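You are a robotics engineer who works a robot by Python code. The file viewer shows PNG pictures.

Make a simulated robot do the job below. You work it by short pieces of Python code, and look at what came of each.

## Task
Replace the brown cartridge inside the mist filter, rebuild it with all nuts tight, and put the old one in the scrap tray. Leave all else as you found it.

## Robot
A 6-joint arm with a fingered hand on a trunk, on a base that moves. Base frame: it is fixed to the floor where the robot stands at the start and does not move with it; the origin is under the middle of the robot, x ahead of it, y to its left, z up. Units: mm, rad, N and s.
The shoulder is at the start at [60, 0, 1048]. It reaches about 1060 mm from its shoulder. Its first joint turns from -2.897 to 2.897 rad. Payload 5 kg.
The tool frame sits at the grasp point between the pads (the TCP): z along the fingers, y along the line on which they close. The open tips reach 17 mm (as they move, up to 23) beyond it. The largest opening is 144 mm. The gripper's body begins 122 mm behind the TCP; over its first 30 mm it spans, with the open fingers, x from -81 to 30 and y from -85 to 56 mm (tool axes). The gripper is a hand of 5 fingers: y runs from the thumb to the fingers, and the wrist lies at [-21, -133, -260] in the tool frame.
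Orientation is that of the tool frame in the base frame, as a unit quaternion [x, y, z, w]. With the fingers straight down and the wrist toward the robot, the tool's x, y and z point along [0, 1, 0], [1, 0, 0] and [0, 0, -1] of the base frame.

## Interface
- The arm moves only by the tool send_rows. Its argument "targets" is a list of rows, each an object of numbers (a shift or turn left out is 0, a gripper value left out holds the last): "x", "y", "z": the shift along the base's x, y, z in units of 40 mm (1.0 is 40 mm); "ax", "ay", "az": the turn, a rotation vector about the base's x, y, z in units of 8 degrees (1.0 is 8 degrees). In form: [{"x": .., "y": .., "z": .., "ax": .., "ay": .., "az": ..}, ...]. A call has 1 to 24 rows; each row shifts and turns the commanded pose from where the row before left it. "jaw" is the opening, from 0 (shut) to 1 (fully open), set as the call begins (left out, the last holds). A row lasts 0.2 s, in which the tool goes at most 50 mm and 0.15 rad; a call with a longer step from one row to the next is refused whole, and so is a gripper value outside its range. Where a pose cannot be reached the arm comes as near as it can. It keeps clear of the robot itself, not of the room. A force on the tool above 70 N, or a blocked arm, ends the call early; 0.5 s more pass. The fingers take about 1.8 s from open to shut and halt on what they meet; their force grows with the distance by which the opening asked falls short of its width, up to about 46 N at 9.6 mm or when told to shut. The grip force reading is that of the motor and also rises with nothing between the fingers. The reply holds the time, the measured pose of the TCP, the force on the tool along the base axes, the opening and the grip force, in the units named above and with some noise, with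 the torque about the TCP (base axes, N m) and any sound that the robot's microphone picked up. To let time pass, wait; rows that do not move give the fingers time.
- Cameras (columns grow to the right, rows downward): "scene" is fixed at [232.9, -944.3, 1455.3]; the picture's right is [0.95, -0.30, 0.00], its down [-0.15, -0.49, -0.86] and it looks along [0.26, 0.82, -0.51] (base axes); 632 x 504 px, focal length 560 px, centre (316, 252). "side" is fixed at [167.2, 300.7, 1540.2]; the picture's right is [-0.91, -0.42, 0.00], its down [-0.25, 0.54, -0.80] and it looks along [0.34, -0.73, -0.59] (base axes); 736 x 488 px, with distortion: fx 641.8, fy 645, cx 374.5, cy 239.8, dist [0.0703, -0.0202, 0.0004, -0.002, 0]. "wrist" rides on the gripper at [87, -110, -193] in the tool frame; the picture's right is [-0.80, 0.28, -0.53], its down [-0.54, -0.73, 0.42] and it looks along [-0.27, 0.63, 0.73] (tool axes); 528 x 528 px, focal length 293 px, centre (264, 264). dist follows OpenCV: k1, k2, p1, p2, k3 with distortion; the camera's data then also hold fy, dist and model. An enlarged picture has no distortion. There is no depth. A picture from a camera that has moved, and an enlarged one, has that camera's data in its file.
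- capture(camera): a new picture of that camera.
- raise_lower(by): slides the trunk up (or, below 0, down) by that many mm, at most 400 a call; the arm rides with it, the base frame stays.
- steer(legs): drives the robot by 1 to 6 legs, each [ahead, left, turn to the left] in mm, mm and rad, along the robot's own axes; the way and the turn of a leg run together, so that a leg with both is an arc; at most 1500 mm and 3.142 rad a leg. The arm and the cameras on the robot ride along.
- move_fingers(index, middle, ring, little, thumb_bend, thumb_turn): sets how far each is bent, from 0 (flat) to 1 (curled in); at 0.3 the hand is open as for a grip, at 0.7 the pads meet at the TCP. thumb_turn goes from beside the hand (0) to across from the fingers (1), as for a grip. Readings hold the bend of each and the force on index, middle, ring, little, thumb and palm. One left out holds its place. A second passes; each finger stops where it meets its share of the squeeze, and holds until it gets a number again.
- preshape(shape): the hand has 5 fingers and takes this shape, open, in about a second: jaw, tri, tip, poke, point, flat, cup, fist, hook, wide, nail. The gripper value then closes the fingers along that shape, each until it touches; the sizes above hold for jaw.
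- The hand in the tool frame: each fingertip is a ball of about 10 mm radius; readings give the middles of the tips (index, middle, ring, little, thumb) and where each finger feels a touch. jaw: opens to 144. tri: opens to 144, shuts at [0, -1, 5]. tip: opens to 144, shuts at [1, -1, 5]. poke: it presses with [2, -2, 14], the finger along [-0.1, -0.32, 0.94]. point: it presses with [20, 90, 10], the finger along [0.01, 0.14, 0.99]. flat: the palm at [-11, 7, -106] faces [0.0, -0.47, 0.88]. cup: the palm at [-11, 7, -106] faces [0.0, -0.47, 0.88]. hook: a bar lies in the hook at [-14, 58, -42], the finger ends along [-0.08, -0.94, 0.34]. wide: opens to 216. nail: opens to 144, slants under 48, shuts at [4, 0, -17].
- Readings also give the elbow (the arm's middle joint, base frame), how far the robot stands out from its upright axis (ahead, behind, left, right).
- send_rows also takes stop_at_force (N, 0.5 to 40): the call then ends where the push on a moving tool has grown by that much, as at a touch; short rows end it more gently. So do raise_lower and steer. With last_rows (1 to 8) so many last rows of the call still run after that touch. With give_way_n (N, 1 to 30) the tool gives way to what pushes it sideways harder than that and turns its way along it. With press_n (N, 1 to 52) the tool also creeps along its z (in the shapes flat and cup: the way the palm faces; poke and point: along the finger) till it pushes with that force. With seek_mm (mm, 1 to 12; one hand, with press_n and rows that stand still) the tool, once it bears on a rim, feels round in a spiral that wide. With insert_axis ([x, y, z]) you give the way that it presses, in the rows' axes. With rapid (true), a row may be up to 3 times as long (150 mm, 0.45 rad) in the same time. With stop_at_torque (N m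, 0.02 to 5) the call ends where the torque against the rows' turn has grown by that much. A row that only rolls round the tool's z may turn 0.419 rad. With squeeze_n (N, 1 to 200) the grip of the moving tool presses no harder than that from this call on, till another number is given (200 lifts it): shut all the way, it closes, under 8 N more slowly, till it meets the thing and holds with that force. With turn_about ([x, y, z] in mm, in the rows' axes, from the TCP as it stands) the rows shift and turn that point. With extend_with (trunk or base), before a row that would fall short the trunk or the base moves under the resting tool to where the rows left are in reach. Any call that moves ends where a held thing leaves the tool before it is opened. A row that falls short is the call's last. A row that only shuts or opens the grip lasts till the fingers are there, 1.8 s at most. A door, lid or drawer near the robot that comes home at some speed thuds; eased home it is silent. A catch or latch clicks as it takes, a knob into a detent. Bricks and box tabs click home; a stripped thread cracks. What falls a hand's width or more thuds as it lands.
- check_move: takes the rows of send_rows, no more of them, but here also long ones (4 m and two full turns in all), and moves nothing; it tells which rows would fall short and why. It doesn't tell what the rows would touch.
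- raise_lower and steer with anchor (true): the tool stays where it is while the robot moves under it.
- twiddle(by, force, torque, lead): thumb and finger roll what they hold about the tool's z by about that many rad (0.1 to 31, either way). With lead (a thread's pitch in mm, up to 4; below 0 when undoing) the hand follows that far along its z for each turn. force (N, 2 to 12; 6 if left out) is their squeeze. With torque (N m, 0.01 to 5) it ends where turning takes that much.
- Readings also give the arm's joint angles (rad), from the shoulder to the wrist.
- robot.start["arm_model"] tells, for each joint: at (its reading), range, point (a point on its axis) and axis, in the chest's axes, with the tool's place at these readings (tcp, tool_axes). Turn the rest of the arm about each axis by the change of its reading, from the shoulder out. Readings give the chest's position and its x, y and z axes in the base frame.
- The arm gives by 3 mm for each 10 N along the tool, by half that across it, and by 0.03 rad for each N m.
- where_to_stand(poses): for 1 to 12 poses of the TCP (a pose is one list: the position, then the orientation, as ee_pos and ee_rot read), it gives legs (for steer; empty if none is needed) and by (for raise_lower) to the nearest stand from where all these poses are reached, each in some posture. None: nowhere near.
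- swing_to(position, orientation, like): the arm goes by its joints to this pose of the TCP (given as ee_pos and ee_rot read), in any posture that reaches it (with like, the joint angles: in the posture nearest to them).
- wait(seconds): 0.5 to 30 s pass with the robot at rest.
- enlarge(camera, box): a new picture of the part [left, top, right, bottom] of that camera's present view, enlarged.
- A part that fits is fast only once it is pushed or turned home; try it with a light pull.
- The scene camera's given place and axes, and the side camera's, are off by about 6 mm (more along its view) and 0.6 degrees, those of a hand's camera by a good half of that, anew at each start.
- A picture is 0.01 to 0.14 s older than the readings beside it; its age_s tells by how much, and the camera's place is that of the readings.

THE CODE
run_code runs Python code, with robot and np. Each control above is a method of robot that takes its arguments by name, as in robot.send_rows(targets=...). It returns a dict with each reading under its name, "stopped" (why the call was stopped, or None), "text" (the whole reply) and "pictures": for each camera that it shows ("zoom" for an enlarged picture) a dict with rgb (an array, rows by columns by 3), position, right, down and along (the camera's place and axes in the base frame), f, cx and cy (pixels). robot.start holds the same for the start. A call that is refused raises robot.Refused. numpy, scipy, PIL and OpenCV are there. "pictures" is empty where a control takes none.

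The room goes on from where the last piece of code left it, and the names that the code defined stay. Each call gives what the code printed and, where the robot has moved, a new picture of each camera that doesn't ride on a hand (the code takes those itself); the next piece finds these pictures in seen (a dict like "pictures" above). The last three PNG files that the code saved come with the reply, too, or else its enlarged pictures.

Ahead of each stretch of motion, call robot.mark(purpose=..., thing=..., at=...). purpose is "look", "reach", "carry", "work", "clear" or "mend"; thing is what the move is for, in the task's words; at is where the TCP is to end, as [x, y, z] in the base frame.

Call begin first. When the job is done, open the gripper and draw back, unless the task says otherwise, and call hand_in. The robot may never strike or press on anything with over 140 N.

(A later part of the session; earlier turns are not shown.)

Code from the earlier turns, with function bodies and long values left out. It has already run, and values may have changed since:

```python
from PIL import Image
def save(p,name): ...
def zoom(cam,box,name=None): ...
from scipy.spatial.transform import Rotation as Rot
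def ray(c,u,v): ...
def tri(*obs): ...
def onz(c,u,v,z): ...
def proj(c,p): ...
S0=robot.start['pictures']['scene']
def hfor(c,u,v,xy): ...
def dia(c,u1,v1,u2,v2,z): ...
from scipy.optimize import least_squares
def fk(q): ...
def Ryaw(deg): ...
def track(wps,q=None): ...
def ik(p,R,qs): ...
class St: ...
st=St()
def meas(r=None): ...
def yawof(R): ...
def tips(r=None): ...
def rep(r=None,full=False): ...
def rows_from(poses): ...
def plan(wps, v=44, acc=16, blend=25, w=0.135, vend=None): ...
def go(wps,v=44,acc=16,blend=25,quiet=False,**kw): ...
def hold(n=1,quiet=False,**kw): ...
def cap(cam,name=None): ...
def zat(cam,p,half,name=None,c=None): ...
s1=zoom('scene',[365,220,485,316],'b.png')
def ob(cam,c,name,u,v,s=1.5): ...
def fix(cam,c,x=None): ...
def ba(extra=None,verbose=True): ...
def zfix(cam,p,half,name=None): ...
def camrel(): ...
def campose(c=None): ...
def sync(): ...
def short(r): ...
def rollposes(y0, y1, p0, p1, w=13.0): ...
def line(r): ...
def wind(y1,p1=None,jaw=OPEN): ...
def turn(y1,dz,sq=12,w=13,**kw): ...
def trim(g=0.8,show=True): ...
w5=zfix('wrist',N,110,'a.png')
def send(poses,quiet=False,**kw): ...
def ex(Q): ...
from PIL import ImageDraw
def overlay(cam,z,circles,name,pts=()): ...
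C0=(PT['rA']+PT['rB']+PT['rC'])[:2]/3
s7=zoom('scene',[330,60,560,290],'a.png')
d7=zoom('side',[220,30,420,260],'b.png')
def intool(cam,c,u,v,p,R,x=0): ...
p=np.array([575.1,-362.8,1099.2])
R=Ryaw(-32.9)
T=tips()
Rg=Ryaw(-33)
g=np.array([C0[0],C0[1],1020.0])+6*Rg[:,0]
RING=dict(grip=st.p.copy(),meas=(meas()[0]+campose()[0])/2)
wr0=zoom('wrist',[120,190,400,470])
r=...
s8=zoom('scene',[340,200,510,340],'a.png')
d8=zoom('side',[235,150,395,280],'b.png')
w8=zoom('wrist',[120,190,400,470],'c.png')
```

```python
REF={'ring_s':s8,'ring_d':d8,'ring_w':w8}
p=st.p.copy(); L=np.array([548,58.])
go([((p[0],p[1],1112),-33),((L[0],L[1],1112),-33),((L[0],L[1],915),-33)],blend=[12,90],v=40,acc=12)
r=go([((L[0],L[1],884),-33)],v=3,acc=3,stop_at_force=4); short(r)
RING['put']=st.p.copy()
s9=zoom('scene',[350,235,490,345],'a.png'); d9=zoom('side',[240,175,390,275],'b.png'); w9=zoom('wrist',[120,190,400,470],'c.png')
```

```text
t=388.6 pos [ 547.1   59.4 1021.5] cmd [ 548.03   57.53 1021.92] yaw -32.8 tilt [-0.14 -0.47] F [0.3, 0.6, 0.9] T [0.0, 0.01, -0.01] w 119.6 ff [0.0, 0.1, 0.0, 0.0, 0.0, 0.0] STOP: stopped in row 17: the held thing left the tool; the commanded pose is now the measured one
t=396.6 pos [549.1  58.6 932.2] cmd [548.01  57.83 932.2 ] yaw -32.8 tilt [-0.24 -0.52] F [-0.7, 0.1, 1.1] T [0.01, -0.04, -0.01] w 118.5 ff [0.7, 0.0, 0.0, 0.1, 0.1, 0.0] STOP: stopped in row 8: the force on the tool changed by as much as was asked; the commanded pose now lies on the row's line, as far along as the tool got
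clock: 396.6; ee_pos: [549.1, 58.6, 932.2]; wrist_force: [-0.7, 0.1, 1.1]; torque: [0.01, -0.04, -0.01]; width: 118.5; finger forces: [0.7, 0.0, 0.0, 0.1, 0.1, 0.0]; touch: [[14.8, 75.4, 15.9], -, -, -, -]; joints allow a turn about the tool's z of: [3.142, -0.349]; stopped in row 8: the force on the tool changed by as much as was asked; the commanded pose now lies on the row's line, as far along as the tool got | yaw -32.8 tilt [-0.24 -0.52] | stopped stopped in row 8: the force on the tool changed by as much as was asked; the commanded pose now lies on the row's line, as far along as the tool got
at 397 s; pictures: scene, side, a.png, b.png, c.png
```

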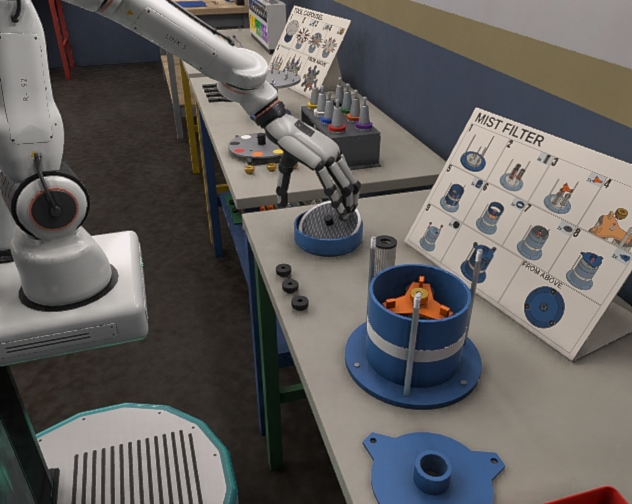

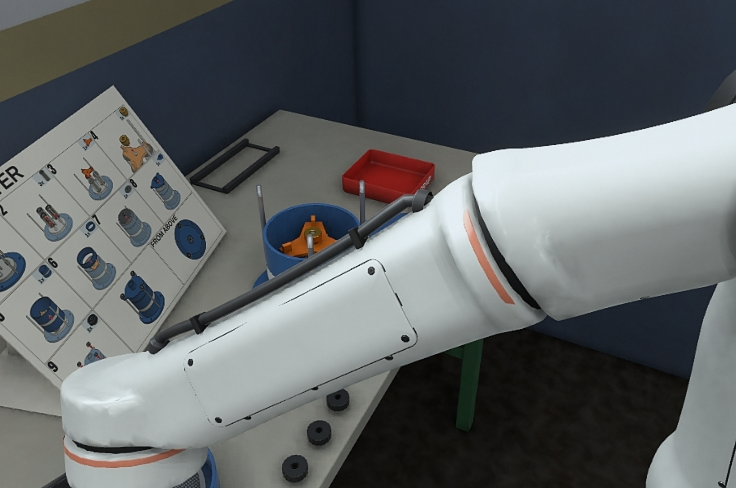

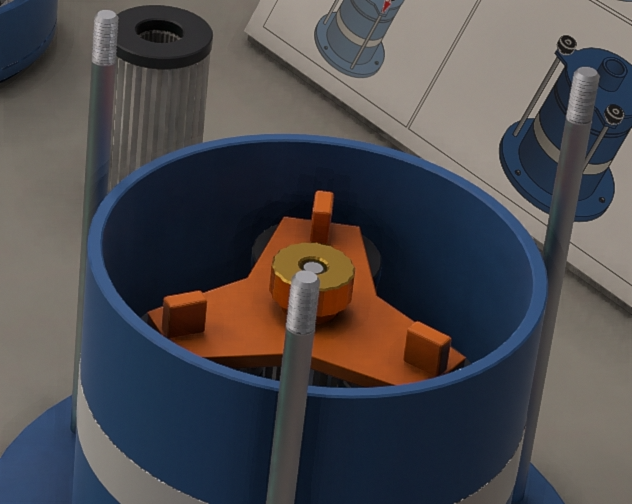

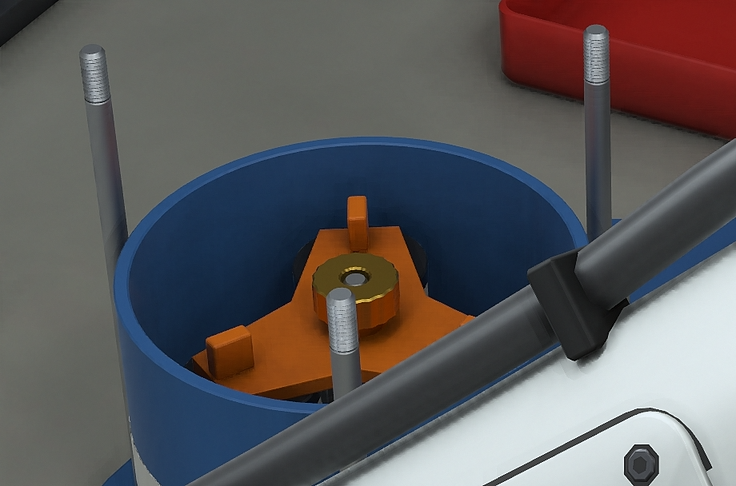

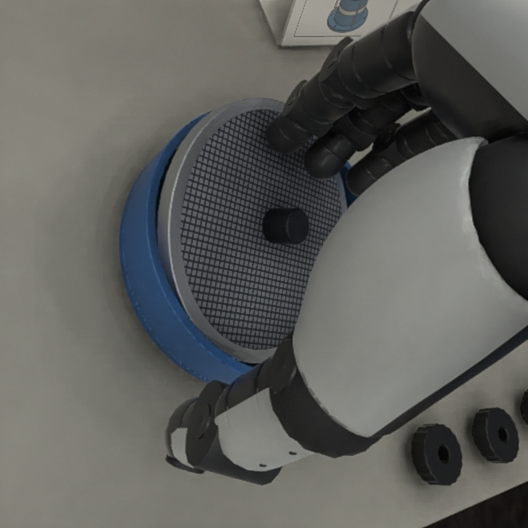

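```python
print(st.log[-2]); print(st.log[-1])
sa=zoom('scene',[270,170,390,266],'a.png'); da=zoom('side',[120,410,260,488],'b.png'); wa=zoom('wrist',[170,230,320,400],'c.png')
```

```text
clock: 394.4
ee_pos: [548.6, 59.5, 949.0]
ee_rot: [0.878, 0.479, -0.004, 0.003]
wrist_force: [0.0, 0.3, -0.3]
torque: [-0.01, 0.01, -0.03]
width: 117.8
finger_force: 0.0
shape: wide
bend: [0.38, 0.38, 0.38, 0.37, 0.37, 0.98]
finger forces: [0.1, 0.0, 0.1, 0.0, 0.0, 0.1]
fingertips: [[8.2, 67.9, 5.8], [-16.5, 67.5, 5.1], [-38.9, 69.2, -1.2], [-61.2, 71.1, -21.8], [0.5, -70.2, 4.7]]
joint angles: [-0.304, -0.056, 0.0, 2.211, -1.014, 0.827, 1.206]
elbow: [76.5, 6.7, 1403.7]
joints allow a turn about the tool's z of: [3.142, -0.349]
trunk travel left (down, up): [-457.0, 133.0]
robot x, y, heading: [0.0, 1.3, 0.001]
stands out: [635.0, 319.0, 319.0, 319.0]
chest position: [-0.2, 1.1, 1047.8]
chest axes: [[1.0, 0.0, -0.0006], [0.0, 1.0, -0.0006], [0.0006, 0.0006, 1.0]]
clock: 396.6
ee_pos: [549.1, 58.6, 932.2]
ee_rot: [0.878, 0.479, -0.004, 0.003]
wrist_force: [-0.7, 0.1, 1.1]
torque: [0.01, -0.04, -0.01]
width: 118.5
finger_force: 0.0
shape: wide
bend: [0.37, 0.38, 0.38, 0.37, 0.37, 0.98]
finger forces: [0.7, 0.0, 0.0, 0.1, 0.1, 0.0]
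fingertips: [[7.6, 69.8, 5.3], [-16.5, 67.5, 5.1], [-38.9, 69.2, -1.2], [-61.2, 71.1, -21.8], [0.5, -70.2, 4.7]]
touch: [[14.8, 75.4, 15.9], -, -, -, -]
joint angles: [-0.304, -0.028, 0.0, 2.232, -1.051, 0.787, 1.276]
elbow: [89.8, 7.7, 1404.8]
joints allow a turn about the tool's z of: [3.142, -0.349]
trunk travel left (down, up): [-457.0, 133.0]
robot x, y, heading: [0.0, 1.3, 0.001]
stands out: [635.0, 319.0, 319.0, 319.0]
chest position: [-0.2, 1.1, 1047.7]
chest axes: [[1.0, 0.0, -0.0005], [0.0, 1.0, -0.0006], [0.0005, 0.0006, 1.0]]
stopped in row 8: the force on the tool changed by as much as was asked; the commanded pose now lies on the row's line, as far along as the tool got
at 397 s; pictures: a.png, b.png, c.png
```

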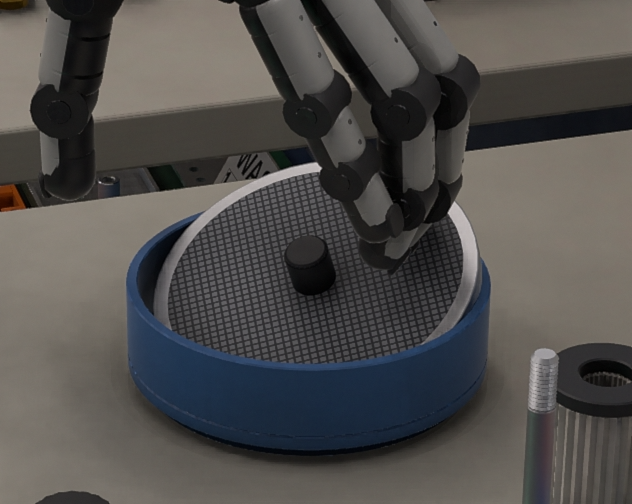

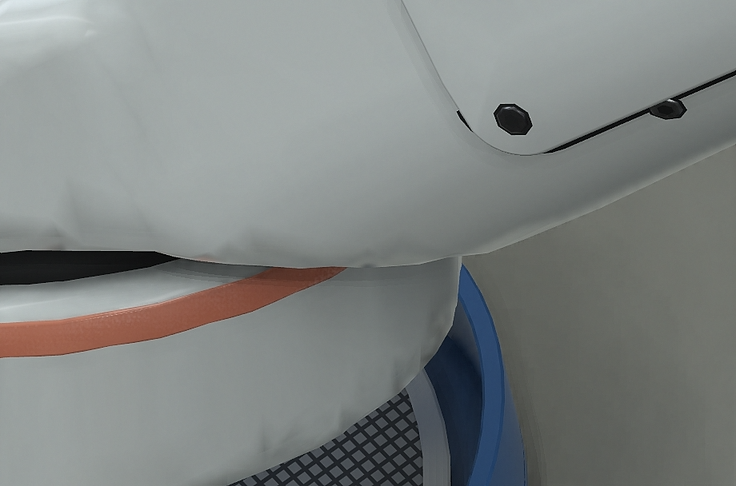

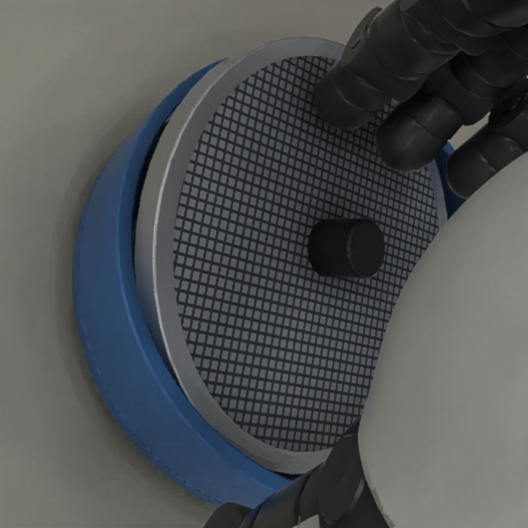

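```python
print(st.log[-3])
from scipy.ndimage import map_coordinates, gaussian_filter
def circ(c,n,r,a):
    n=np.array(n,float);n/=np.linalg.norm(n); e1=np.cross([0,1,0],n);e1/=np.linalg.norm(e1);e2=np.cross(n,e1)
    return np.array(c)+r*(np.outer(np.cos(a),e1)+np.outer(np.sin(a),e2))
def projN(c,Pn):
    q=Pn-c['position']; d=q@c['along']; return np.c_[c['cx']+c['f']*(q@c['right'])/d,c['cy']+c['f']*(q@c['down'])/d]
def fitpts(obs,c0,r,free='xyz',n0=(0,0,1)):
    # obs: list of (fixed cam, [(u,v),...]) lying on one circle
    a=np.linspace(0,2*np.pi,1440)
    def unpack(x):
        c=np.array(c0,float);n=np.array(n0,float);rr=r;k=0
        for ch in free:
            if ch in 'xyz': c['xyz'.index(ch)]=x[k]
            elif ch=='a': n[0]=x[k]
            elif ch=='b': n[1]=x[k]
            elif ch=='r': rr=x[k]
            k+=1
        return c,n,rr
    def f(x):
        c,n,rr=unpack(x); res=[]
        for cam,pts in obs:
            uv=projN(cam,circ(c,n,rr,a)); tg=np.gradient(uv,axis=0); nm=np.c_[tg[:,1],-tg[:,0]]; nm/=np.linalg.norm(nm,axis=1)[:,None]
            for p in pts:
                i=np.argmin(((uv-p)**2).sum(1)); res.append((uv[i]-p)@nm[i])
        return res
    x0=[dict(x=c0[0],y=c0[1],z=c0[2],a=n0[0],b=n0[1],r=r)[ch] for ch in free]
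    s=least_squares(f,x0,diff_step=None,x_scale=[0.01 if ch in 'ab' else 1 for ch in free]); c,n,rr=unpack(s.x)
    return c,n/np.linalg.norm(n),rr,np.round(s.fun,1)
SA=fix('scene',sa);WA=fix('wrist',wa);DA=fix('side',da)
print('knob top',tri((SA,306,250),(WA,366,248)))
print('ring',fitpts([(SA,[(126,278),(145,246),(190,217),(150,325),(220,356),(300,368),(380,360),(450,334),(490,283)]),(DA,[(465,266),(495,330),(505,400),(498,470)])],(555,55,905),71.5,'xyz'))
print('pad',fitpts([(SA,[(158,300),(175,248),(215,203),(270,173),(315,163),(460,210),(477,262),(462,315)]),(WA,[(300,37),(250,52),(200,110),(165,200),(157,280),(180,375),(225,445),(290,472)])],(555,55,900),66,'xyzabr',(-0.2,-0.1,1)))
p,R=meas()
print('thumb118',[intool('scene',sa,u,v,p,R).round() for u,v in [(68,172),(58,110)]])
sb=zoom('scene',[340,170,510,330]); p=np.array([575.9,-358.7,1019.6])
print('thumb170',[intool('scene',sb,u,v,p,R).round() for u,v in [(98,282),(99,237),(166,158)]])
p=np.array([578.2,-357.1,1042.9])
print('thumb held',[intool('scene',REF['ring_s'],u,v,p,R).round() for u,v in [(103,192),(128,137),(170,18)]])
```

```text
clock: 388.6
ee_pos: [547.1, 59.4, 1021.5]
ee_rot: [0.878, 0.479, -0.003, 0.003]
wrist_force: [0.3, 0.6, 0.9]
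torque: [0.0, 0.01, -0.01]
width: 119.6
finger_force: 13.7
shape: wide
bend: [0.36, 0.38, 0.38, 0.37, 0.37, 0.98]
finger forces: [0.0, 0.1, 0.0, 0.0, 0.0, 0.0]
fingertips: [[9.4, 70.8, 6.4], [-14.9, 67.4, 4.9], [-38.9, 69.2, -1.2], [-61.2, 71.1, -21.8], [0.6, -69.4, 4.9]]
joint angles: [-0.305, -0.143, 0.0, 2.112, -0.939, 0.991, 0.984]
elbow: [50.1, -7.4, 1404.9]
joints allow a turn about the tool's z of: [3.142, -0.524]
trunk travel left (down, up): [-457.0, 133.0]
robot x, y, heading: [-0.1, 1.3, 0.001]
stands out: [634.0, 319.0, 319.0, 319.0]
chest position: [-0.7, 1.1, 1047.7]
chest axes: [[1.0, 0.0001, -0.0003], [-0.0001, 1.0, -0.0006], [0.0003, 0.0006, 1.0]]
heard: thud
stopped in row 17: the held thing left the tool; the commanded pose is now the measured one
knob top (array([566.6 ,  23.31, 915.07]), [0.8146454084837209, 0.8146454084838456])
ring (array([567.88,  24.19, 902.29]), array([0., 0., 1.]), 71.5, array([-1.1, -3.2, -1.5, -0.1, -1.7, -0.8, -2.1, -2.3,  2.2, -0.4, -1.4,  0.1,  4.2]))
pad (array([571.58,  26.21, 898.16]), array([-0.34, -0.25,  0.91]), np.float64(65.77605564945168), array([-3.7, -0.6,  1.2,  0.8, -1.2, -0.5,  0.3, -1. , -0.3,  2.3, -1.1, -0.5,  1.2, -1.8,  1.1,  2.2]))
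thumb118 [array([  0., -70.,   6.]), array([ -0., -73., -21.])]
thumb170 [array([  0., -94.,  -5.]), array([  0., -95., -29.]), array([  0., -67., -73.])]
thumb held [array([  0., -82.,   7.]), array([  0., -73., -19.]), array([  0., -60., -72.])]
at 397 s; pictures: 246_zoom.png
```

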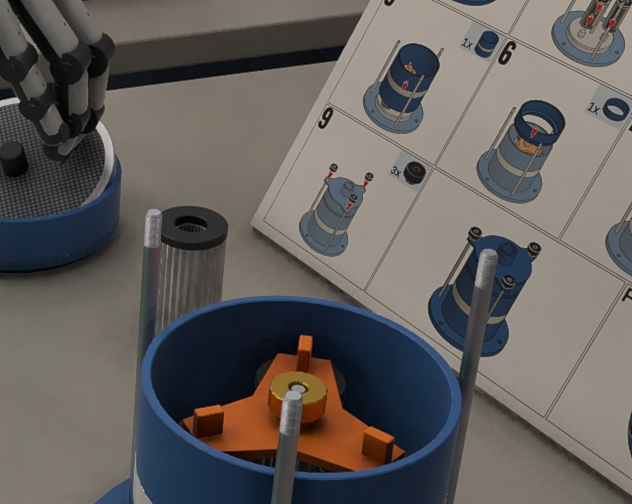

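```python
def wtool(c,u,v,x):
    p,R=campose(c); return intool('wrist',c,u,v,p,R,x).round(1)
print('tri open IP',wtool(w5,247,467,11))
print('held IP',wtool(REF['ring_w'],203,425,11))
print('118 IP',wtool(w9,203,420,11))
def crop(z,box,s):
    return Image.fromarray(z['rgb'].astype(np.uint8)).crop(box).resize((int((box[2]-box[0])*s),int((box[3]-box[1])*s)),Image.LANCZOS)
def bright(im,g=0.55): 
    a=np.asarray(im).astype(float)/255; return Image.fromarray((a**g*255).astype(np.uint8))
im=Image.new('RGB',(1200,800))
for i,z in enumerate((wr0,REF['ring_w'],w9)):
    im.paste(bright(crop(z,(130,330,330,528),2)),(400*i,0)); im.paste(bright(crop(z,(250,10,450,210),2)),(400*i,400))
im.save('a.png')
bright(crop(w5,(150,330,350,528),2)).save('b.png')
bright(crop(REF['ring_s'],(40,0,632,360),1.6)).save('c.png')
```

```text
tri open IP [ 11.  -77.7 -25. ]
held IP [ 11.  -73.3 -23.6]
118 IP [ 11.  -71.8 -22.3]
at 397 s; pictures: a.png, b.png, c.png
```

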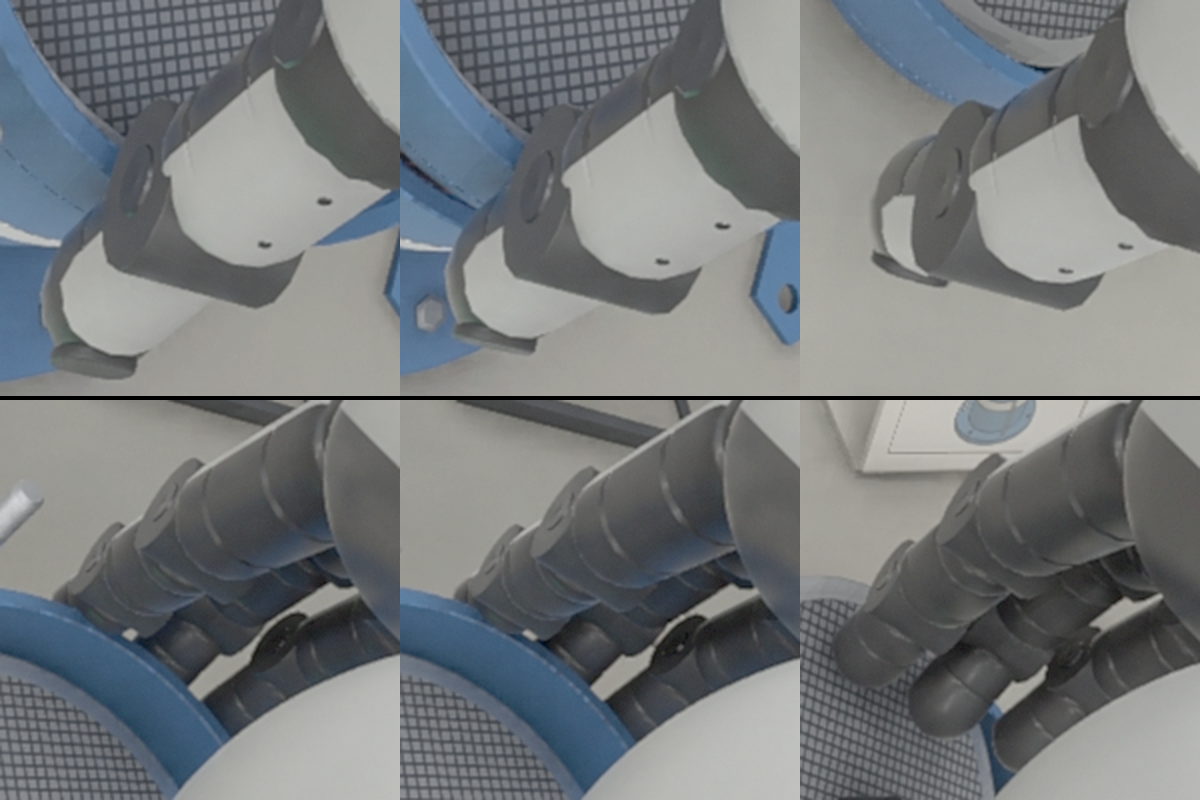

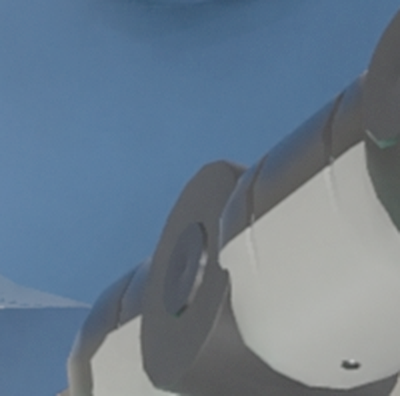

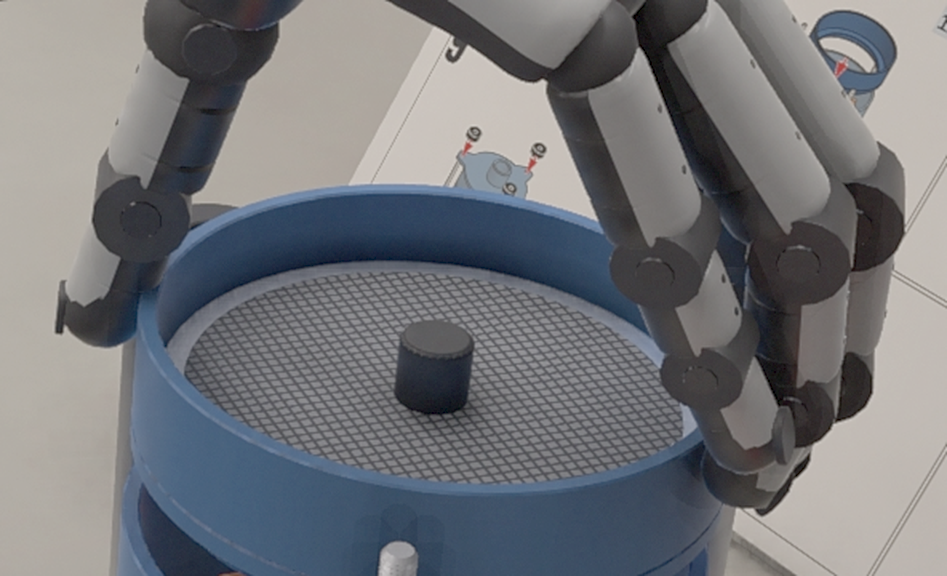

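```python
def Raxis(n,yaw):
    z=-np.array(n,float);z/=np.linalg.norm(z); y=np.array([np.cos(np.radians(yaw)),np.sin(np.radians(yaw)),0]); y-=z*(y@z); y/=np.linalg.norm(y)
    return np.array([np.cross(y,z),y,z]).T
class Halt(Exception): pass
def must(r):
    if r['stopped']: raise Halt(r['stopped'])
    return r
n=np.array([-0.33,-0.23,0.915]); K=np.array([566.6,23.3,915.1])
q=np.array(st.r['joint angles'])
for yaw in (-54,-40):
    for p_,R_ in ((K+50*n,Raxis(n,yaw)),(K,Raxis(n,yaw)),(np.array([568,24,930]),Ryaw(yaw)),(np.array([568,24,899]),Ryaw(yaw))):
        print(yaw,ik(p_,R_,q))
robot.mark(purpose='mend',thing='pad tilted in the ring',at=K.round().tolist())
p=st.p.copy()
must(go([(p+[0,0,40],None),(K+55*n,Raxis(n,-50))],v=25,acc=10,blend=20))
st.r=robot.preshape(shape='tri'); rep(); trim(0.6)
sa=zoom('scene',[275,175,385,263],'a.png'); wa=zfix('wrist',K,85,'b.png'); da=zoom('side',[120,410,260,488],'c.png')
```

```text
-54 (array([-0.15, -0.22,  0.  ,  2.42, -1.15,  0.57,  1.9 ]), np.float64(3.406873218011888e-13))
-54 (array([-0.18, -0.07,  0.  ,  2.42, -1.39,  0.52,  2.21]), np.float64(7.851024775228978e-13))
-54 (array([-0.28,  0.1 ,  0.  ,  2.09, -1.09,  1.04,  1.45]), np.float64(3.673471353349014e-13))
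-54 (array([-0.28,  0.14,  0.  ,  2.12, -1.12,  0.98,  1.55]), np.float64(3.704693890807573e-13))
-40 (array([-0.09, -0.26,  0.  ,  2.49, -1.29,  0.35,  1.92]), np.float64(1.3636269651096862e-13))
-40 (array([-0.12, -0.1 ,  0.  ,  2.49, -1.75,  0.36,  2.43]), np.float64(3.005669928742887e-13))
-40 (array([-0.23,  0.03,  0.  ,  2.17, -1.05,  0.82,  1.31]), np.float64(2.16876365260801e-12))
-40 (array([-0.23,  0.08,  0.  ,  2.2 , -1.11,  0.76,  1.42]), np.float64(3.2229654451074936e-13))
t=398.5 pos [548.1  11.4 965.1] cmd [548.45  10.65 965.43] yaw -50.8 tilt [18.51 12.87] F [-0.6, 0.5, -0.1] T [-0.03, 0.02, 0.0] w 118.5 ff [0.1, 0.1, 0.0, 0.0, 0.0, 0.0]  
t=399.4 pos [548.   11.4 965.2] cmd [548.45  10.65 965.43] yaw -50.7 tilt [18.48 12.66] F [-0.1, 1.1, 0.0] T [-0.01, 0.01, 0.01] w 136.1 ff [0.1, 0.0, 0.0, 0.0, 0.0, 0.1]  
trim [-0.23  0.44 -0.36]
at 401 s; pictures: scene, side, a.png, b.png, c.png
```

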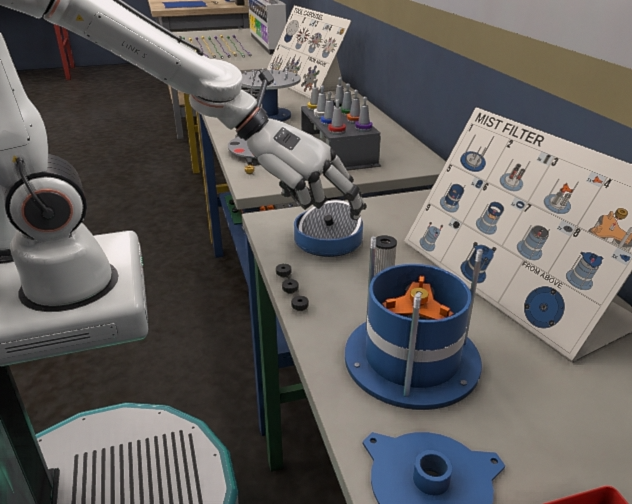

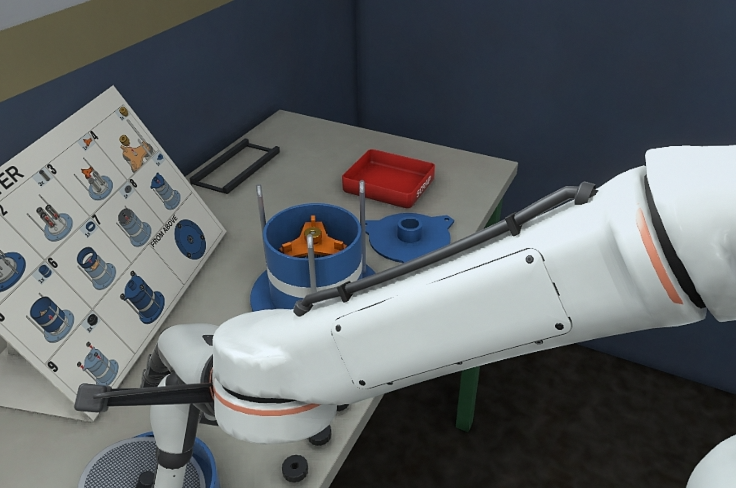

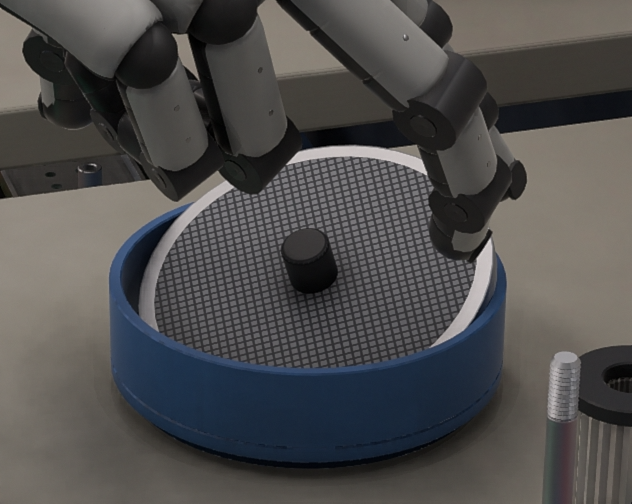

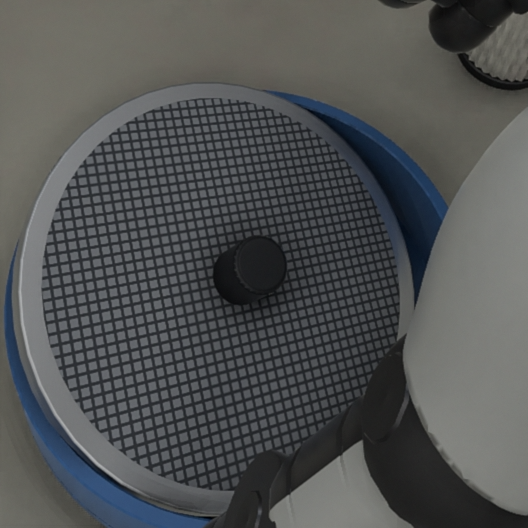

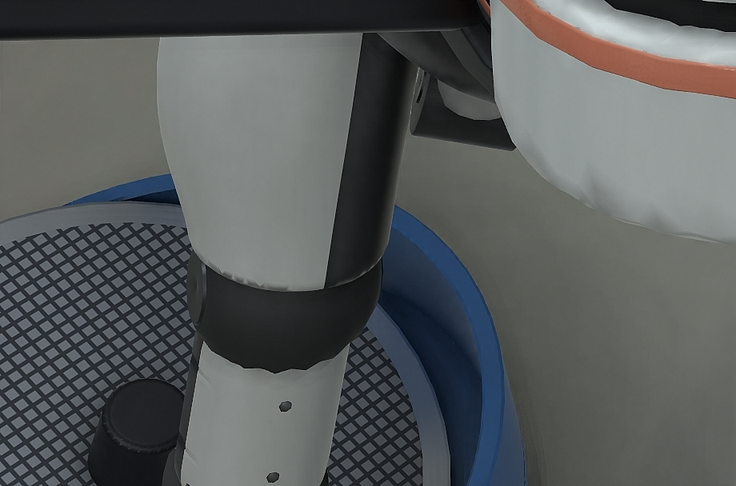

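```python
SA=fix('scene',sa);WA=fix('wrist',wa);DA=fix('side',da)
K,e=tri((SA,305,245),(WA,260,265),(DA,145,415)); print('knob',K,e)
padfit=fitpts([(SA,[(157,300),(165,262),(200,210),(335,156),(400,166),(472,262),(466,305),(445,342)]),(WA,[(200,98),(120,126),(65,190),(43,270),(55,365),(110,455),(190,488),(290,121),(360,187),(397,270)]),(DA,[(60,229),(130,221),(185,227),(375,335),(412,405),(423,470)])],(571,26,898),60,'xyzabr',(-0.3,-0.2,1)); print('pad',padfit)
ringfit=fitpts([(SA,[(109,275),(125,239),(175,208),(507,283)]),(WA,[(270,90),(330,107),(390,143),(430,185),(7,290),(12,260)]),(DA,[(80,198),(160,175),(400,207),(460,258),(495,325),(504,400),(497,475)])],(568,24,902),71.5,'xyz'); print('ring',ringfit)
c,n_,r_,_=padfit
print((K-c)/np.linalg.norm(K-c),np.linalg.norm(K-c))
RC=ringfit[0]
cs=[(*RC,71.5),(*RC,67.5),(RC[0],RC[1],RC[2]-36,71.5),(RC[0],RC[1],862,67)]
overlay('scene',sa,cs,'a.png'); overlay('wrist',wa,cs,'b.png'); overlay('side',da,cs,'c.png')
```

```text
knob [567.21  23.8  914.65] [0.31049239966951014, 0.5033564042130277, 0.2681384367083209]
pad (array([571.77,  26.92, 898.07]), array([-0.34, -0.23,  0.91]), np.float64(60.60820969861431), array([-4.1, -0.7,  3.5,  1.3, -1.7, -4.6,  0.7,  3.8, -0.4,  0.6,  0.1, -1. , -0.1,  5.1, -3.1, -4.1, -4.4,  0.9, -0.3,  2.2,  1.8,  3.1,  0.8,
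       -2.1]))
ring (array([567.98,  24.3 , 902.02]), array([0., 0., 1.]), 71.5, array([-1.3,  0.6,  0.2,  3.5,  1.3, -1.3, -3.1, -3.9,  1.7,  2.6,  1.8,  1.4,  0.7,  1.4,  0.8, -0.4,  4.8]))
[-0.26 -0.18  0.95] 17.47224622477505
at 401 s; pictures: a.png, b.png, c.png
```

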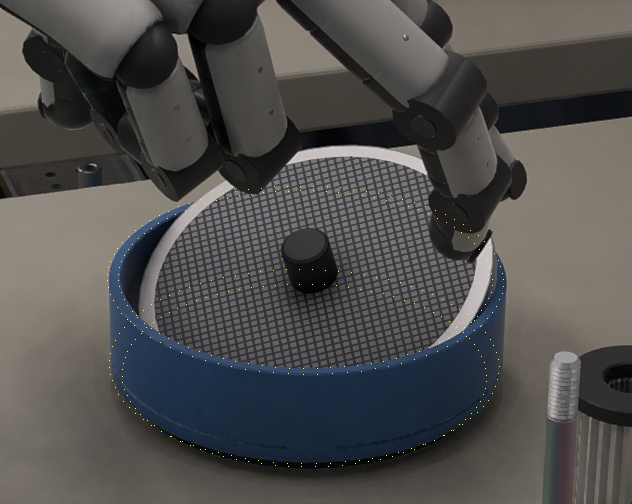

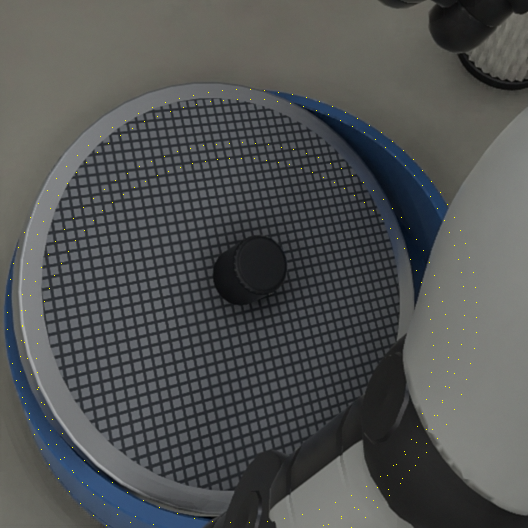

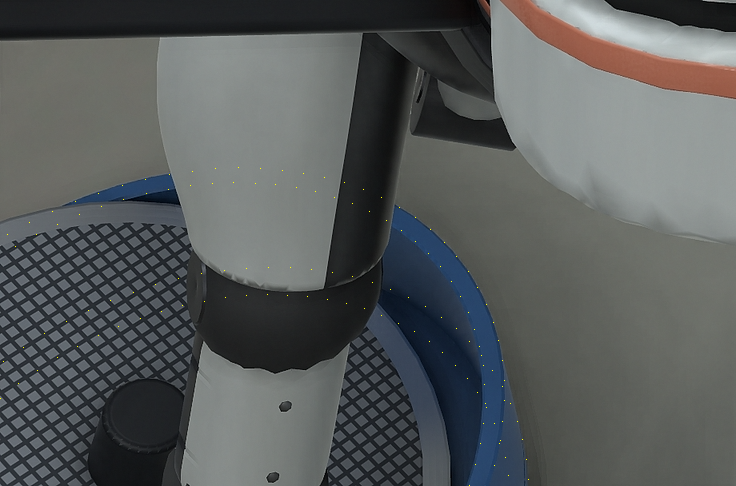

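```python
n=np.array([-0.33,-0.225,0.917]); Rk=Raxis(n,-50)
must(go([(K+20*n,Rk)],v=8,acc=5,jaw=0.26))
trim(0.6)
must(go([(K+1.2*n,Rk)],v=5,acc=4,stop_at_force=4))
r=hold(1,jaw=0,squeeze_n=15); short(r); print(r['fingertips'])
p=st.p.copy()
r=must(go([(p+[0,0,19],Rk),((RC[0],RC[1],936),-50)],v=6,acc=3,blend=6,stop_at_force=8)); short(r)
sa=zoom('scene',[275,165,385,253],'a.png'); wa=zfix('wrist',st.p-[0,0,15],100,'b.png'); da=zoom('side',[90,390,240,488],'c.png')
```

```text
t=405.5 pos [561.   19.5 933.2] cmd [560.61  19.3  932.99] yaw -50.7 tilt [18.48 12.66] F [-0.2, 0.1, -0.1] T [-0.02, 0.02, -0.01] w 37.9 ff [0.1, 0.0, 0.0, 0.0, 0.0, 0.0]  
trim [-0.06 -0.32 -0.42]
t=406.9 pos [567.2  23.5 914.5] cmd [566.82  23.53 915.75] yaw -50.6 tilt [18.5 12.9] F [-0.7, 0.3, 1.4] T [0.05, 0.04, 0.04] w 38.5 ff [0.0, 0.1, 0.0, 0.1, 1.4, 0.0]  
t=408.6 pos [566.3  23.9 916.4] cmd [566.82  23.53 915.75] yaw -50.6 tilt [18.5 12.9] F [-1.7, -0.2, 2.2] T [0.05, 0.05, 0.06] w 5.4 ff [1.8, 3.0, 0.0, 0.0, 7.6, 0.0]  
clock: 408.6; ee_pos: [566.3, 23.9, 916.4]; wrist_force: [-1.7, -0.2, 2.2]; mean force: [-1.41, 0.19, 2.77]; torque: [0.05, 0.05, 0.06]; width: 5.4; finger forces: [1.8, 3.0, 0.0, 0.0, 7.6, 0.0]; touch: [[6.5, 8.1, 6.7], [-5.2, 5.2, 5.5], -, -, [1.3, -14.6, 10.3]]; joints allow a turn about the tool's z of: [3.316, -0.175] | yaw -50.6 tilt [18.5 12.9] | stopped None
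[[12.7, 13.6, 5.9], [-11.9, 12.7, 6.0], [-35.4, -10.1, -77.6], [-51.7, -11.8, -88.2], [0.0, -16.7, 3.9]]
t=410.7 pos [567.4  25.  935. ] cmd [567.98  24.3  936.  ] yaw -49.7 tilt [-0.39 -0.27] F [0.7, 0.0, -1.7] T [0.03, 0.03, 0.01] w 4.7 ff [9.0, 10.3, 0.0, 0.0, 15.2, 0.1]  
clock: 410.7; ee_pos: [567.4, 25.0, 935.0]; wrist_force: [0.7, 0.0, -1.7]; torque: [0.03, 0.03, 0.01]; width: 4.7; finger forces: [9.0, 10.3, 0.0, 0.0, 15.2, 0.1]; touch: [[6.5, 9.3, 5.4], [-6.7, 7.1, 6.9], -, -, [2.5, -7.8, 6.2]]; joints allow a turn about the tool's z of: [2.967, -0.698] | yaw -49.7 tilt [-0.39 -0.27] | stopped None
at 411 s; pictures: scene, side, a.png, b.png, c.png
```

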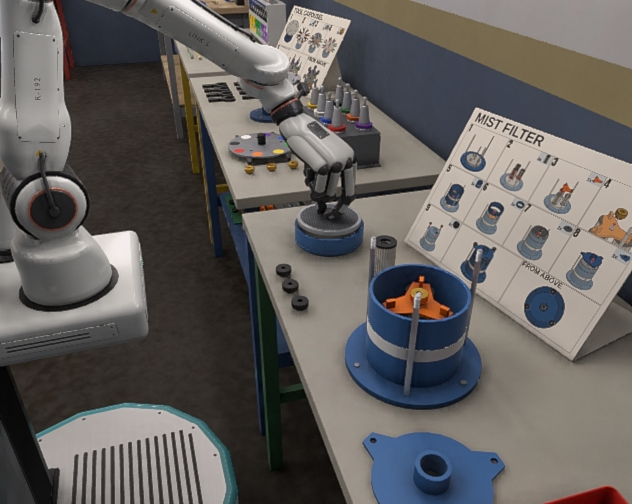

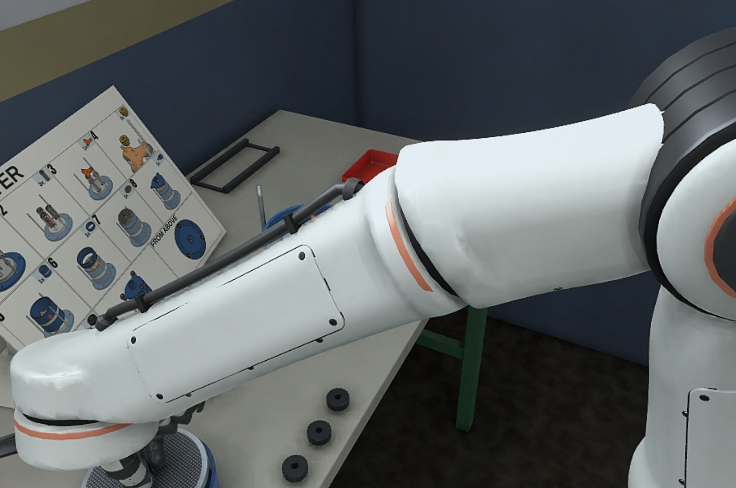

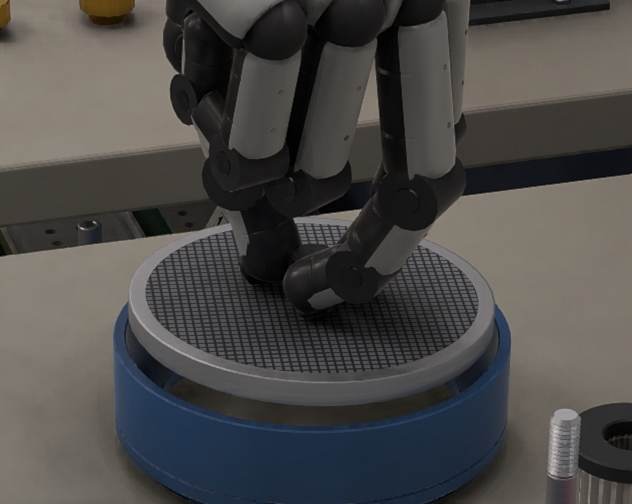

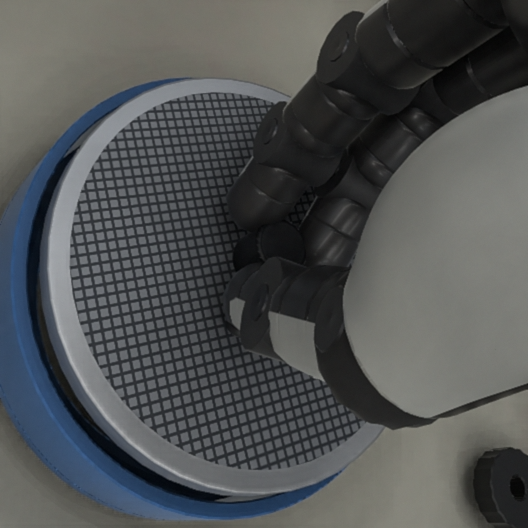

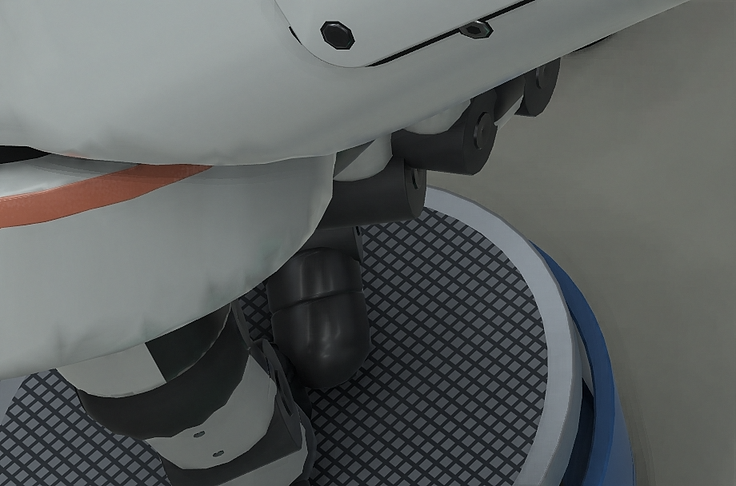

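```python
def edgefit(views,c0,r,free='xyz',n0=(0,0,1),wins=(7,4,2.5),names=None,step=3):
    # views: list of (cam, zoom, [(deg0,deg1),...]) visible arcs of one circle
    c=np.array(c0,float); n=np.array(n0,float)
    G=[gaussian_filter(z['rgb'].astype(float)**0.6,(0.9,0.9,0)) for _,z,_ in views]
    for w in wins:
        obs=[]
        for (cam,z,arcs),g in zip(views,G):
            C=fix(cam,z); a=np.radians(np.concatenate([np.arange(a0,a1+.1,step) for a0,a1 in arcs]))
            uv=projN(C,circ(c,n,r,a)); tg=projN(C,circ(c,n,r,a+0.01))-uv; tg/=np.linalg.norm(tg,axis=1)[:,None]; nm=np.c_[tg[:,1],-tg[:,0]]
            t=np.arange(-w-.5,w+.51,0.25); pts=[]
            for p,m,tt in zip(uv,nm,tg):
                if not(6<p[0]<g.shape[1]-6 and 6<p[1]<g.shape[0]-6): continue
                prof=0
                for k in (-2,0,2):
                    q=p+k*tt+np.outer(t,m); prof=prof+np.stack([map_coordinates(g[...,ch],[q[:,1]-.5,q[:,0]-.5],order=1,mode='nearest') for ch in range(3)],1)/3
                d=np.linalg.norm(prof[4:]-prof[:-4],axis=1); i=np.argmax(d)
                if 0<i<len(d)-1 and d[i]>0.35: pts.append(p+t[i+2]*m)
            obs.append((C,pts))
        for it in range(3):
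            c2,n2,r2,res=fitpts(obs,c,r,free,n/n[2]); k=0; o2=[]; th=max(1.0,2*np.median(np.abs(res))*1.48)
            for C,pts in obs:
                o2.append((C,[p for j,p in enumerate(pts) if abs(res[k+j])<=th])); k+=len(pts)
            obs=o2
        c,n,r=c2,n2,r2
    print('fit',c,'tilt deg',np.degrees(n[:2]).round(2),'r %.2f'%r,'rms %.2f'%np.sqrt(np.mean(res**2)),[len(p) for _,p in obs])
    if names:
        for (cam,z,_),(C,pts),nme in zip(views,obs,names):
            im=bright(Image.fromarray(z['rgb'].astype(np.uint8)),0.7); d=ImageDraw.Draw(im)
            for u,v in projN(C,circ(c,n,r,np.linspace(0,2*np.pi,73))): d.point((u-.5,v-.5),fill=(255,255,0))
            for u,v in pts: d.ellipse((u-1.5,v-1.5,u+.5,v+.5),fill=(255,0,0))
            im.save(nme)
    return c,n,r
SA=fix('scene',sa);WA=fix('wrist',wa);DA=fix('side',da)
pf=fitpts([(SA,[(146,285),(165,255),(215,233),(440,250),(478,305),(460,338),(400,364),(320,372),(240,364),(175,333)]),(WA,[(210,93),(150,110),(95,160),(70,250),(90,355),(160,440),(260,470),(340,445)]),(DA,[(430,207),(490,243),(535,300),(548,370),(535,430)])],(568,25,917),60.6,'xyzab'); print(pf)
rf=fitpts([(SA,[(113,335),(122,311),(511,335),(500,310),(150,392),(230,425),(320,433),(420,418),(485,382)]),(WA,[(180,78),(110,100),(50,152),(15,230),(13,310),(45,400),(120,475),(200,510)]),(DA,[(535,243),(585,300),(612,380),(613,450)])],(568,24,902),71.5,'xy'); print(rf)
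def angs(cam,z,c,r,pts):
    a=np.arange(0,360.); uv=projN(fix(cam,z),circ(c,(0,0,1),r,np.radians(a))); return [a[np.argmin(((uv-p)**2).sum(1))] for p in pts]
print(angs('scene',sa,rf[0],71.5,[(122,311),(500,310)]),angs('wrist',wa,rf[0],71.5,[(180,78),(200,510)]),angs('side',da,rf[0],71.5,[(535,243),(613,470)]))
```

```text
(array([570.27,  24.02, 917.76]), array([0.04, 0.  , 1.  ]), 60.6, array([-2.1, -1.1, -2.4,  1.8, -2.8, -1.2, -1.5, -1.5,  0.9, -2.4, -3.7, -5.2, -3.8, -4.6, -1.1,  0.4, -2.9, -2.8, -1.1, -4. , -1.3, -0.1, -1.9]))
(array([570.3 ,  22.89, 902.  ]), array([0., 0., 1.]), 71.5, array([ 1.8,  0.2,  0.4, -0.3,  1.3,  1.8,  0.4, -0.7, -3.6, -0.7, -2.2,  0.5,  3.2,  3.2,  1. , -5.8, -4.4, -0.6, -1.4, -0.2,  4.4]))
[np.float64(149.0), np.float64(357.0)] [np.float64(351.0), np.float64(144.0)] [np.float64(257.0), np.float64(202.0)]
at 411 s; pictures: none, as the robot has not moved
```

```python
Rn=Rot.from_rotvec([0,np.radians(-2.0),0]).as_matrix()@st.R
p=st.p+[-0.6,-1.0,0]
r=go([(p-[0,0,6],Rn),((p[0],p[1],894),Rn)],v=3.5,acc=3,blend=2,stop_at_force=3); short(r)
sa=zoom('scene',[275,175,385,263],'a.png'); wa=zfix('wrist',st.p-[0,0,10],105,'b.png'); da=zoom('side',[90,390,240,488],'c.png')
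```

```text
t=413.7 pos [567.5  23.4 899.9] cmd [567.38  23.3  899.97] yaw -49.9 tilt [ 1.54 -0.54] F [0.0, 0.1, -0.8] T [0.02, 0.02, 0.0] w 4.4 ff [11.6, 13.5, 0.0, 0.1, 16.1, 0.0] STOP: stopped in row 13: the force on the tool changed by as much as was asked; the commanded pose now lies on the row's line, as far along as the tool got
clock: 413.7; ee_pos: [567.5, 23.4, 899.9]; wrist_force: [0.0, 0.1, -0.8]; torque: [0.02, 0.02, 0.0]; width: 4.4; finger forces: [11.6, 13.5, 0.0, 0.1, 16.1, 0.0]; touch: [[6.8, 9.0, 6.1], [-6.1, 6.9, 7.9], -, -, [2.2, -9.1, 7.4]]; joints allow a turn about the tool's z of: [2.793, -0.698]; stopped in row 13: the force on the tool changed by as much as was asked; the commanded pose now lies on the row's line, as far along as the tool got | yaw -49.9 tilt [ 1.54 -0.54] | stopped stopped in row 13: the force on the tool changed by as much as was asked; the commanded pose now lies on the row's line, as far along as the tool got
at 414 s; pictures: scene, side, a.png, b.png, c.png
```

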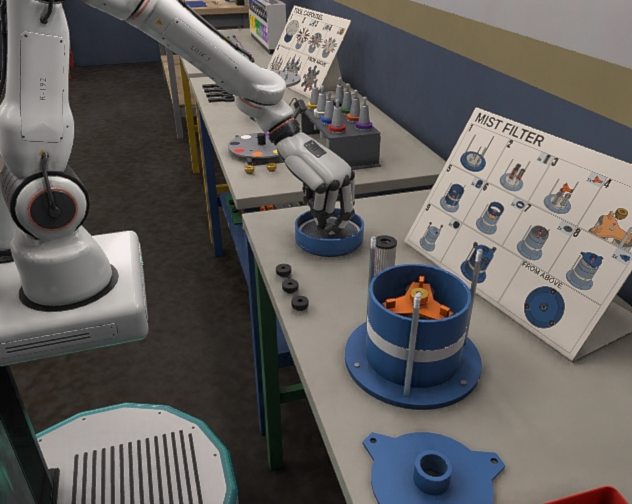

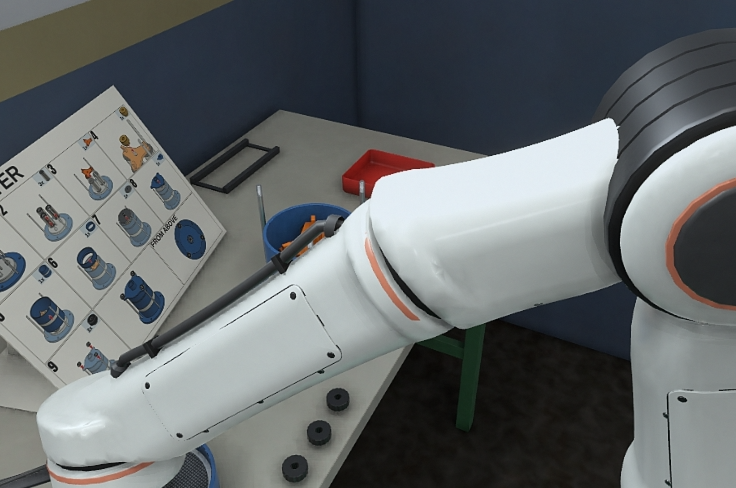

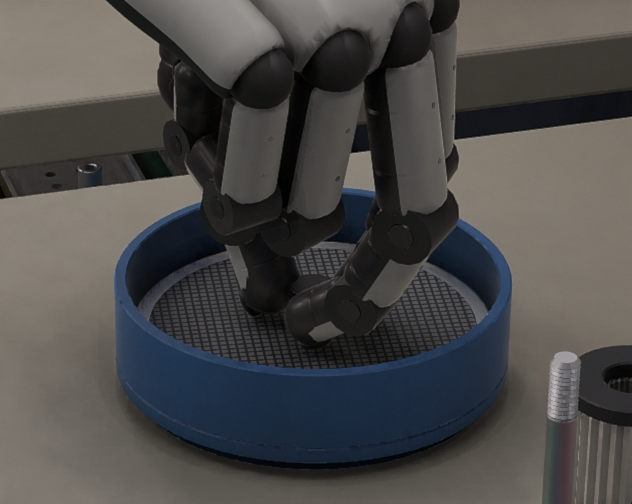

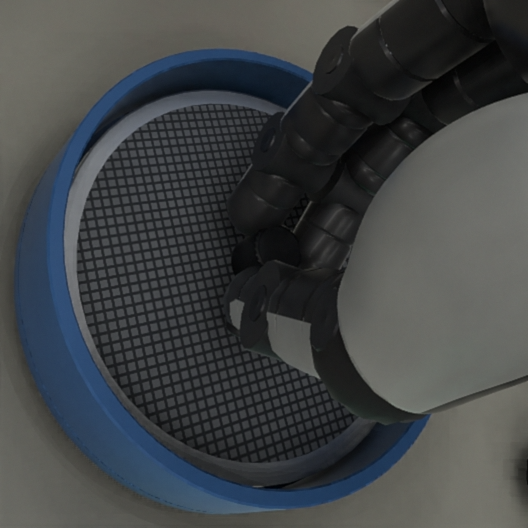

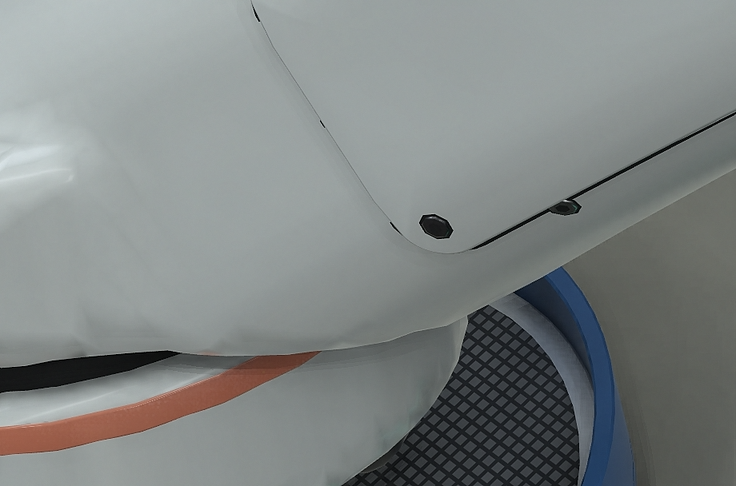

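```python
c,_,r_=edgefit([('scene',s9,[(0,360)]),('side',d9,[(200,360),(0,120)])],(C0[0],C0[1],990),71.5,'xyzr',wins=(5,3,2),names=['b.png','c.png'])
SH=c.copy()
robot.mark(purpose='clear',thing='pad in the ring',at=[567,23,950])
hold(1,jaw=0.22)
Rg=Ryaw(-33)
g=np.array([C0[0],C0[1],SH[2]-15])+6*Rg[:,0]-12*Rg[:,1]
robot.mark(purpose='reach',thing='shell of the mist filter',at=g.round().tolist())
p=st.p.copy()
must(go([((p[0],p[1],980),-47),((p[0],p[1]-110,1082),-38),((g[0],g[1],1082),-33)],blend=[35,70]))
st.r=robot.preshape(shape='wide'); rep(); trim(0.6)
w10=zfix('wrist',[C0[0],C0[1],980],100,'a.png')
```

```text
fit [ 575.09 -362.39  989.46] tilt deg [0. 0.] r 71.89 rms 0.36 [103, 86]
t=415.2 pos [567.   21.2 901.2] cmd [567.38  23.3  899.97] yaw -49.9 tilt [ 1.65 -0.5 ] F [0.0, 0.7, 2.0] T [0.03, 0.03, 0.03] w 31.5 ff [0.0, 0.1, 0.0, 0.0, 1.2, 0.1]  
t=419.3 pos [ 568.6 -349.9 1083.4] cmd [ 567.73 -350.79 1082.  ] yaw -33.0 tilt [-0.03 -0.67] F [-0.1, -0.1, 0.5] T [-0.01, 0.0, 0.0] w 33.1 ff [0.1, 0.0, 0.0, 0.0, 0.1, 0.0]  
t=420.2 pos [ 568.7 -350.1 1083.4] cmd [ 567.73 -350.79 1082.  ] yaw -33.0 tilt [ 0.07 -0.61] F [0.3, 0.0, 0.8] T [-0.02, -0.02, 0.0] w 204.9 ff [0.1, 0.0, 0.0, 0.1, 0.1, 0.1]  
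trim [1.12 0.6  0.81]
at 420 s; pictures: scene, side, b.png, c.png, a.png
```

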